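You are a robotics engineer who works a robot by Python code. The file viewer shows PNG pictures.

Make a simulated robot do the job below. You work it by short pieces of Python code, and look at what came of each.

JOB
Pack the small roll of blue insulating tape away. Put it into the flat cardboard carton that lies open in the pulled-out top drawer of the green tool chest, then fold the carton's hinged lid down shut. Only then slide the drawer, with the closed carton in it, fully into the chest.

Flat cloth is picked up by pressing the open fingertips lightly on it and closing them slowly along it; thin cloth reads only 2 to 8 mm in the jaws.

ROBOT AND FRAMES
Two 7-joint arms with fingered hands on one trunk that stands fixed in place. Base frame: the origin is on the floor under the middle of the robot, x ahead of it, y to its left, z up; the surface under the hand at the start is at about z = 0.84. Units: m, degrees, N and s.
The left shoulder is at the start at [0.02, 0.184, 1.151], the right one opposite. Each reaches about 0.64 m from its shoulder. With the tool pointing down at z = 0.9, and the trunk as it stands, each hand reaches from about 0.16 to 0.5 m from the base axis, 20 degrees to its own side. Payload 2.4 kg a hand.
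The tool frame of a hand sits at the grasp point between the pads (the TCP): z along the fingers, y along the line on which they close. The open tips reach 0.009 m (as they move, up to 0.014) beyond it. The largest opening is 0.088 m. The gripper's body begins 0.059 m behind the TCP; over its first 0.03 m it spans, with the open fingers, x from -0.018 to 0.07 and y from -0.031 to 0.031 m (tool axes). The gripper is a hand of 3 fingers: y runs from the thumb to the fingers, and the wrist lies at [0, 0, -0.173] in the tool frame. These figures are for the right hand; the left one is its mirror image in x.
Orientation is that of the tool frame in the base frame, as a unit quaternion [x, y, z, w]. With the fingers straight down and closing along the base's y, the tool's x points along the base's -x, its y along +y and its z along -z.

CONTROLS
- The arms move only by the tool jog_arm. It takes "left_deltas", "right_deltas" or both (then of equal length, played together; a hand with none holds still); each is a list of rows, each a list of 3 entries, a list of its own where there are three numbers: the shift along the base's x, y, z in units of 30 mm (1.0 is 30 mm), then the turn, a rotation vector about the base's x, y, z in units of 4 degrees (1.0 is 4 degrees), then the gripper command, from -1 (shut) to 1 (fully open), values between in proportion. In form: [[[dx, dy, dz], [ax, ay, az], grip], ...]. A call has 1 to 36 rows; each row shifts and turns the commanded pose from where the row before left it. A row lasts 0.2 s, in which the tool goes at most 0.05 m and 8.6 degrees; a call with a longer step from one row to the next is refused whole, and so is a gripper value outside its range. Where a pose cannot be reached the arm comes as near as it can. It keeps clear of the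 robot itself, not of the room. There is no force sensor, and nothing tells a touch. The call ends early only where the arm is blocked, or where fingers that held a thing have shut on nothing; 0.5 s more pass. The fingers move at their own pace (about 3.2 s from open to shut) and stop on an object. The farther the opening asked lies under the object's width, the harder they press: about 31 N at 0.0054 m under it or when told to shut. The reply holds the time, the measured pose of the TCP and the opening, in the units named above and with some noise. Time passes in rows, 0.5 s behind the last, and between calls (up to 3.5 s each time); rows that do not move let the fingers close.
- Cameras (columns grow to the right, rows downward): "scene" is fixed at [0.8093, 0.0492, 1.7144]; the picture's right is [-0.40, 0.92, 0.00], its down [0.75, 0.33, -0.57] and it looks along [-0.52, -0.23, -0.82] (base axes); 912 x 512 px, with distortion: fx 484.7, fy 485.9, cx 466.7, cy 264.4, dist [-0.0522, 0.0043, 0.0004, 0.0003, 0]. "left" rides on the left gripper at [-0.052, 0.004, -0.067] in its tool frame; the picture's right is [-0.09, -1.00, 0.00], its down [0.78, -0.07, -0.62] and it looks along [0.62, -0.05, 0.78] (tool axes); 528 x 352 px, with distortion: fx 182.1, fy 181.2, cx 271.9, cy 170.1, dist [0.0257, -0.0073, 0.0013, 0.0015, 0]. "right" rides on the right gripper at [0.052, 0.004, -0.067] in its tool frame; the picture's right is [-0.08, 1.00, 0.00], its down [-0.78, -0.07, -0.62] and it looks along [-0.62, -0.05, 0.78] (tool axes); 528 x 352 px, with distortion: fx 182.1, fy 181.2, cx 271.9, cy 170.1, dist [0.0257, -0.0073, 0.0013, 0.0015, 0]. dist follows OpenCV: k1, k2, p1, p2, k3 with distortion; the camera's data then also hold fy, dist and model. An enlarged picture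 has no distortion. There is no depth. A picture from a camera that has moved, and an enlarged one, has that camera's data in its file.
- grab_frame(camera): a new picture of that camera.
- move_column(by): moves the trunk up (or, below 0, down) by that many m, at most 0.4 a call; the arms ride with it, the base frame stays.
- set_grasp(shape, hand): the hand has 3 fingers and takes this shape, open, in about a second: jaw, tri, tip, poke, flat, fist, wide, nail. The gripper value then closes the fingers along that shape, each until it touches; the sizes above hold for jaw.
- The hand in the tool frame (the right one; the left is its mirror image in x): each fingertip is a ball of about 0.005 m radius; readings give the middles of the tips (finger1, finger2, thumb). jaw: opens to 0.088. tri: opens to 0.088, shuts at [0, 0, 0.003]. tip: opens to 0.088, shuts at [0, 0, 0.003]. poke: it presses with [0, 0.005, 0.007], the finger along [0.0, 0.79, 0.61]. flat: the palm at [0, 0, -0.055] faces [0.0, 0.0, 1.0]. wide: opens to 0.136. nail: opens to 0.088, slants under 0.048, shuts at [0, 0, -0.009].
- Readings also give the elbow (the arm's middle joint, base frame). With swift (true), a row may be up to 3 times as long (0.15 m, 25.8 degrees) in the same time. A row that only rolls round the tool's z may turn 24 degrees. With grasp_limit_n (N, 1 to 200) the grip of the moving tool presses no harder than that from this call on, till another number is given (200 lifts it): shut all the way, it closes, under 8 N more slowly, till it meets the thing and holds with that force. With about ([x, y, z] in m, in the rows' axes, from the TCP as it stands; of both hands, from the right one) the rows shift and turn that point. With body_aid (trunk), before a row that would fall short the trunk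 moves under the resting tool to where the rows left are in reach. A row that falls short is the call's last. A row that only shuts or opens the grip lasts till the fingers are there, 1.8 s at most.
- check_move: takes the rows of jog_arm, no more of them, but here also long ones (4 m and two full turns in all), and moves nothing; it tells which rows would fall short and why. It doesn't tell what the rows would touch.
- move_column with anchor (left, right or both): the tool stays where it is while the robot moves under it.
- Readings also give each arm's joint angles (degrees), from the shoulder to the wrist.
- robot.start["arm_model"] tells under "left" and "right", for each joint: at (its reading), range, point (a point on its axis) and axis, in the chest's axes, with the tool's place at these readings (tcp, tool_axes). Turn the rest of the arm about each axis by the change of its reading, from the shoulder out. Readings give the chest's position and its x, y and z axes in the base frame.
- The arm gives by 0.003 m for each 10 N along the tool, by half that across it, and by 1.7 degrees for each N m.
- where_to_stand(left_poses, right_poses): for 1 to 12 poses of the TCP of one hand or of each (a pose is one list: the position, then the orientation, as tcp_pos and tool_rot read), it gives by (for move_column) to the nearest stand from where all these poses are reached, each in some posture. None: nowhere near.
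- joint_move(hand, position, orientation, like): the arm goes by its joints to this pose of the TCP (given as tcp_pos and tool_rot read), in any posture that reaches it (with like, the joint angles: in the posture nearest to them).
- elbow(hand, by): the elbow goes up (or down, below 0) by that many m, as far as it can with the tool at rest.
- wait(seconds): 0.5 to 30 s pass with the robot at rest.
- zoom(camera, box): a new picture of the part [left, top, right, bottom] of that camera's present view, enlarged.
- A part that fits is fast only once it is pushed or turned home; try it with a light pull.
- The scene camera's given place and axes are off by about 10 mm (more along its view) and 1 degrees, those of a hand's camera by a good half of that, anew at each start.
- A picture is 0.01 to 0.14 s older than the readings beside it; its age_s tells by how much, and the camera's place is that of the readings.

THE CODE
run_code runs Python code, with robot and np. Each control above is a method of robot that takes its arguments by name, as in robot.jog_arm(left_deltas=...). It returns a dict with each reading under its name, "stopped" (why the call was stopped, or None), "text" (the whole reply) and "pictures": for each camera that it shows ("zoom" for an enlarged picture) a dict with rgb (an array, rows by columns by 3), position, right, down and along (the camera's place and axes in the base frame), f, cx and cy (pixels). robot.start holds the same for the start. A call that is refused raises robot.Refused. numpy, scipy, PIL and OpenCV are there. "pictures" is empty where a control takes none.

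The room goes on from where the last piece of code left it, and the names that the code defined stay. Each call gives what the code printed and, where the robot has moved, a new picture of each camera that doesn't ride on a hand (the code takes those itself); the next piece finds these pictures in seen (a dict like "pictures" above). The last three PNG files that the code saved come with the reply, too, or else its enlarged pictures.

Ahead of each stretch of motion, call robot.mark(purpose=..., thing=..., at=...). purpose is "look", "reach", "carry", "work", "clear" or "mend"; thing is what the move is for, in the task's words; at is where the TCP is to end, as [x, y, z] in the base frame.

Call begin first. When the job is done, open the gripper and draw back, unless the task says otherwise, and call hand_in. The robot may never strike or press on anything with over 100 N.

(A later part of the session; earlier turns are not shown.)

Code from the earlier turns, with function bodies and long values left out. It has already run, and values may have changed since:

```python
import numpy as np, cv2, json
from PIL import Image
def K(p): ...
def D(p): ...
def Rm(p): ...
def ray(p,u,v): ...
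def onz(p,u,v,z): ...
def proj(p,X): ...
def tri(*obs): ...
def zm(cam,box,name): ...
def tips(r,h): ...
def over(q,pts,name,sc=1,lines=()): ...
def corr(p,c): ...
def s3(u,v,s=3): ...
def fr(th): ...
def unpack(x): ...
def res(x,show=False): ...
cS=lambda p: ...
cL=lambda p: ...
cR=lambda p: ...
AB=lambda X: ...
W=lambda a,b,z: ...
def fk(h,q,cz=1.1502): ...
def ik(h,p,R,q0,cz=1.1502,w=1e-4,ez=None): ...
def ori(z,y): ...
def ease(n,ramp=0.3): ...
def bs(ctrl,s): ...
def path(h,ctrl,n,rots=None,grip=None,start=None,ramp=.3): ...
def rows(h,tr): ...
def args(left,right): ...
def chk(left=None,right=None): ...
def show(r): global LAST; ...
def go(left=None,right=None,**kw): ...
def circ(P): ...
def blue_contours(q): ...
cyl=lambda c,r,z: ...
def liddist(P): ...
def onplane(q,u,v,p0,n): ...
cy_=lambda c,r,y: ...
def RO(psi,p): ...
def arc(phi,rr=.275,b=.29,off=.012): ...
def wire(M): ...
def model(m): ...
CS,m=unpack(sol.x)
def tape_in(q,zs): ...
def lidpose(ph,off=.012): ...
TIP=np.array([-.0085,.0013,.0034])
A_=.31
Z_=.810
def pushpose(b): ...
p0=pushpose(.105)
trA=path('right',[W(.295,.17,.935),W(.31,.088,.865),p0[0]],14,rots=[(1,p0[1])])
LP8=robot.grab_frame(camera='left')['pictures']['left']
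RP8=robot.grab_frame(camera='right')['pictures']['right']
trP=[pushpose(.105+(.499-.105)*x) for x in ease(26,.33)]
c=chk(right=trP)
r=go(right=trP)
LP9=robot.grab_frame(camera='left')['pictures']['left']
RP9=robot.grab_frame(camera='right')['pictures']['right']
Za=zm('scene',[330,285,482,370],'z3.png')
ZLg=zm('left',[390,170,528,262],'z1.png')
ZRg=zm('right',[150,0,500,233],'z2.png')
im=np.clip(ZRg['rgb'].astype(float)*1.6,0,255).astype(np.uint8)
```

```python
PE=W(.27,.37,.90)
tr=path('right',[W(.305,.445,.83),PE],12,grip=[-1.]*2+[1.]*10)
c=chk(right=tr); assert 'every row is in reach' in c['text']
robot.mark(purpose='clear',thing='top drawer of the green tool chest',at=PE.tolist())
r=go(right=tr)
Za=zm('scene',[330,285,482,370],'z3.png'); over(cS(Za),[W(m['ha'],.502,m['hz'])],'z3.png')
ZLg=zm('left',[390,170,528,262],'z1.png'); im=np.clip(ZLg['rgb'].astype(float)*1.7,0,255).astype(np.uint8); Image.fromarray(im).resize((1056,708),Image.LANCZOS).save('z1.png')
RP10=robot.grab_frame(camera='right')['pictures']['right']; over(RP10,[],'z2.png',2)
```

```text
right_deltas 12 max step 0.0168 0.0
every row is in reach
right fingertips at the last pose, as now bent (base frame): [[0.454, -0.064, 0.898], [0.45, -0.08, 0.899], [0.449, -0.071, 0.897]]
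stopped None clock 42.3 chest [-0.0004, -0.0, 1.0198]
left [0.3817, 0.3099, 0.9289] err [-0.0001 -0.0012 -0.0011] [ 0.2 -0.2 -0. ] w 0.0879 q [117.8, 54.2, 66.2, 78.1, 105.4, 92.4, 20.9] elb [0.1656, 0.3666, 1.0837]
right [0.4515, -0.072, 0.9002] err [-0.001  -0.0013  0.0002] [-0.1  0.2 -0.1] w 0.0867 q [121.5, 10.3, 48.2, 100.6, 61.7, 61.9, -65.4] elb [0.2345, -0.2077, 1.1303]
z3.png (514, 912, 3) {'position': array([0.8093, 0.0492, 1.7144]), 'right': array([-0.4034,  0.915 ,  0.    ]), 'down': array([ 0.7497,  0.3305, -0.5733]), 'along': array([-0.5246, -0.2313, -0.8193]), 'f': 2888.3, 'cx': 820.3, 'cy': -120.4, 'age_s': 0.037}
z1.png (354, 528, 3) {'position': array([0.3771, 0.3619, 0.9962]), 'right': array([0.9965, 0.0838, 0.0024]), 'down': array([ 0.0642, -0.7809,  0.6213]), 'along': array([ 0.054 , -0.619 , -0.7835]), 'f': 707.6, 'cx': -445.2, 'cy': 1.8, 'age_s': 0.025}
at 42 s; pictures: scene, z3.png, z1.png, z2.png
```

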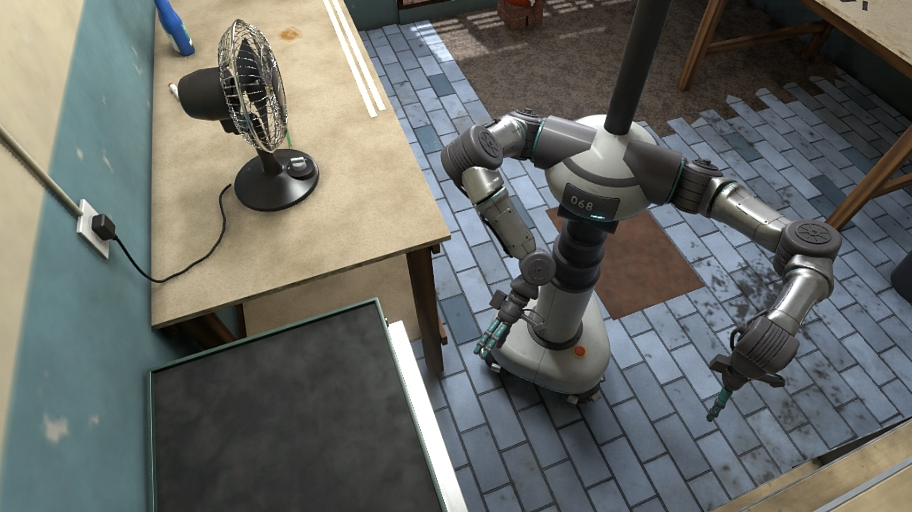

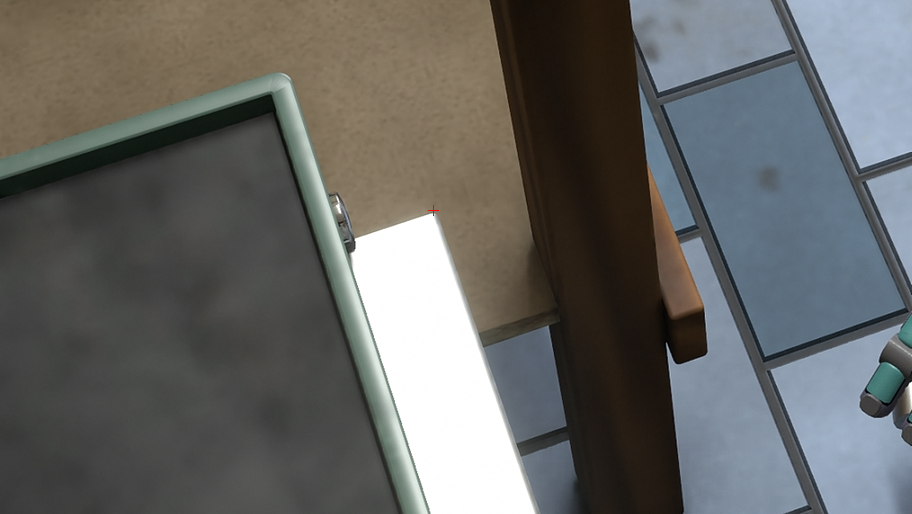

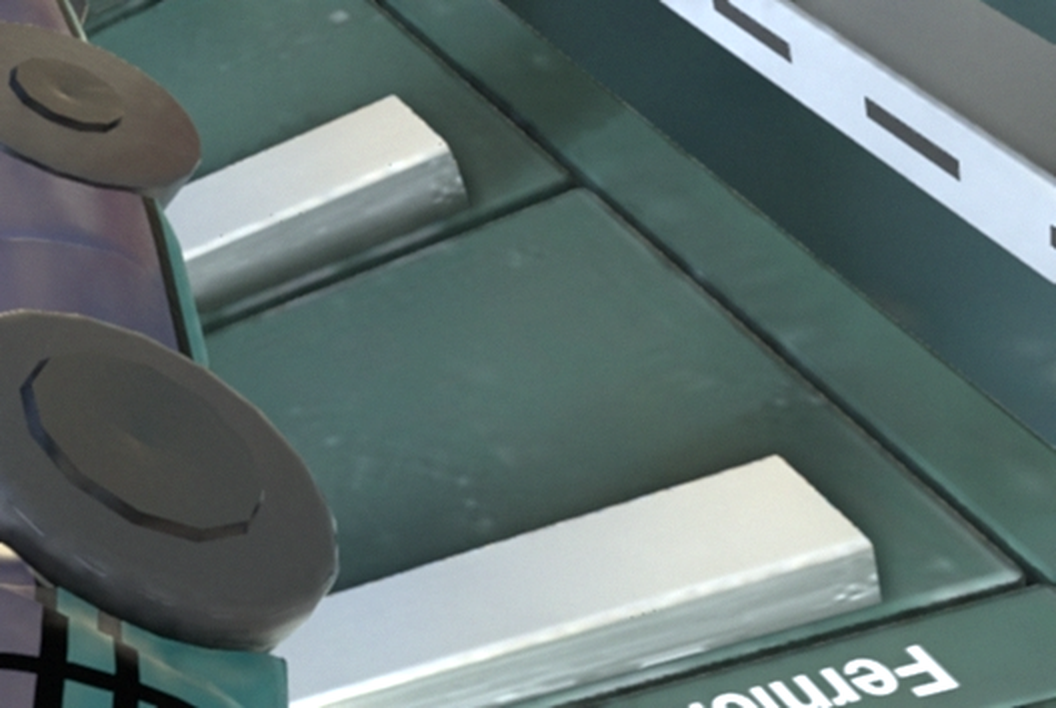

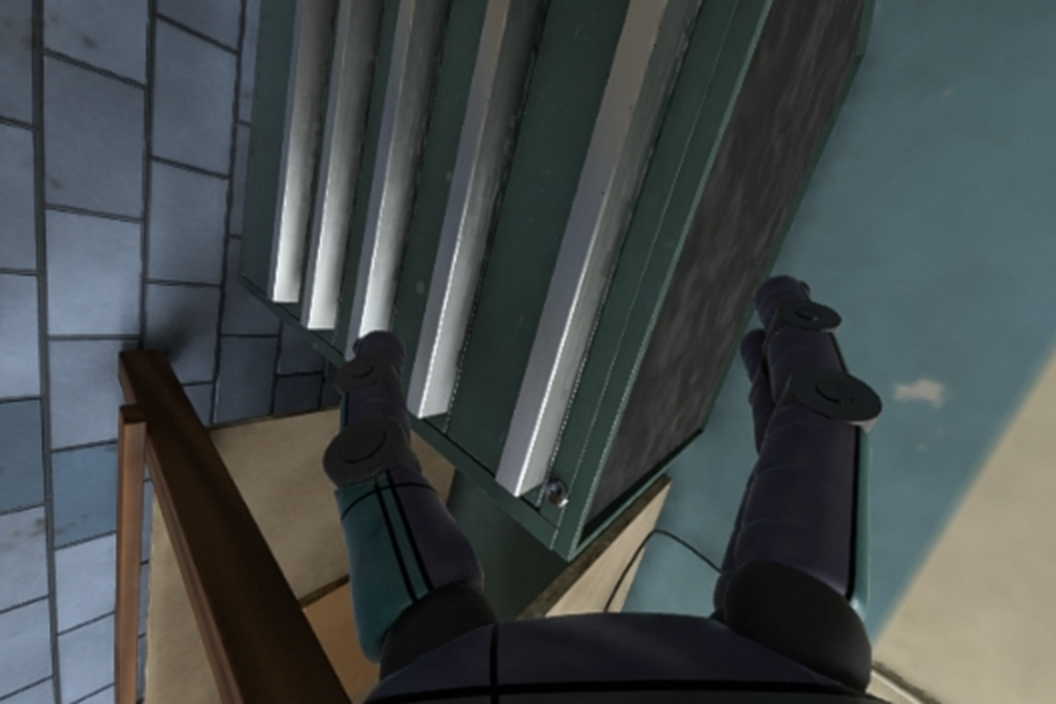

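Request:
hand_in()

```text
Handed in.
```

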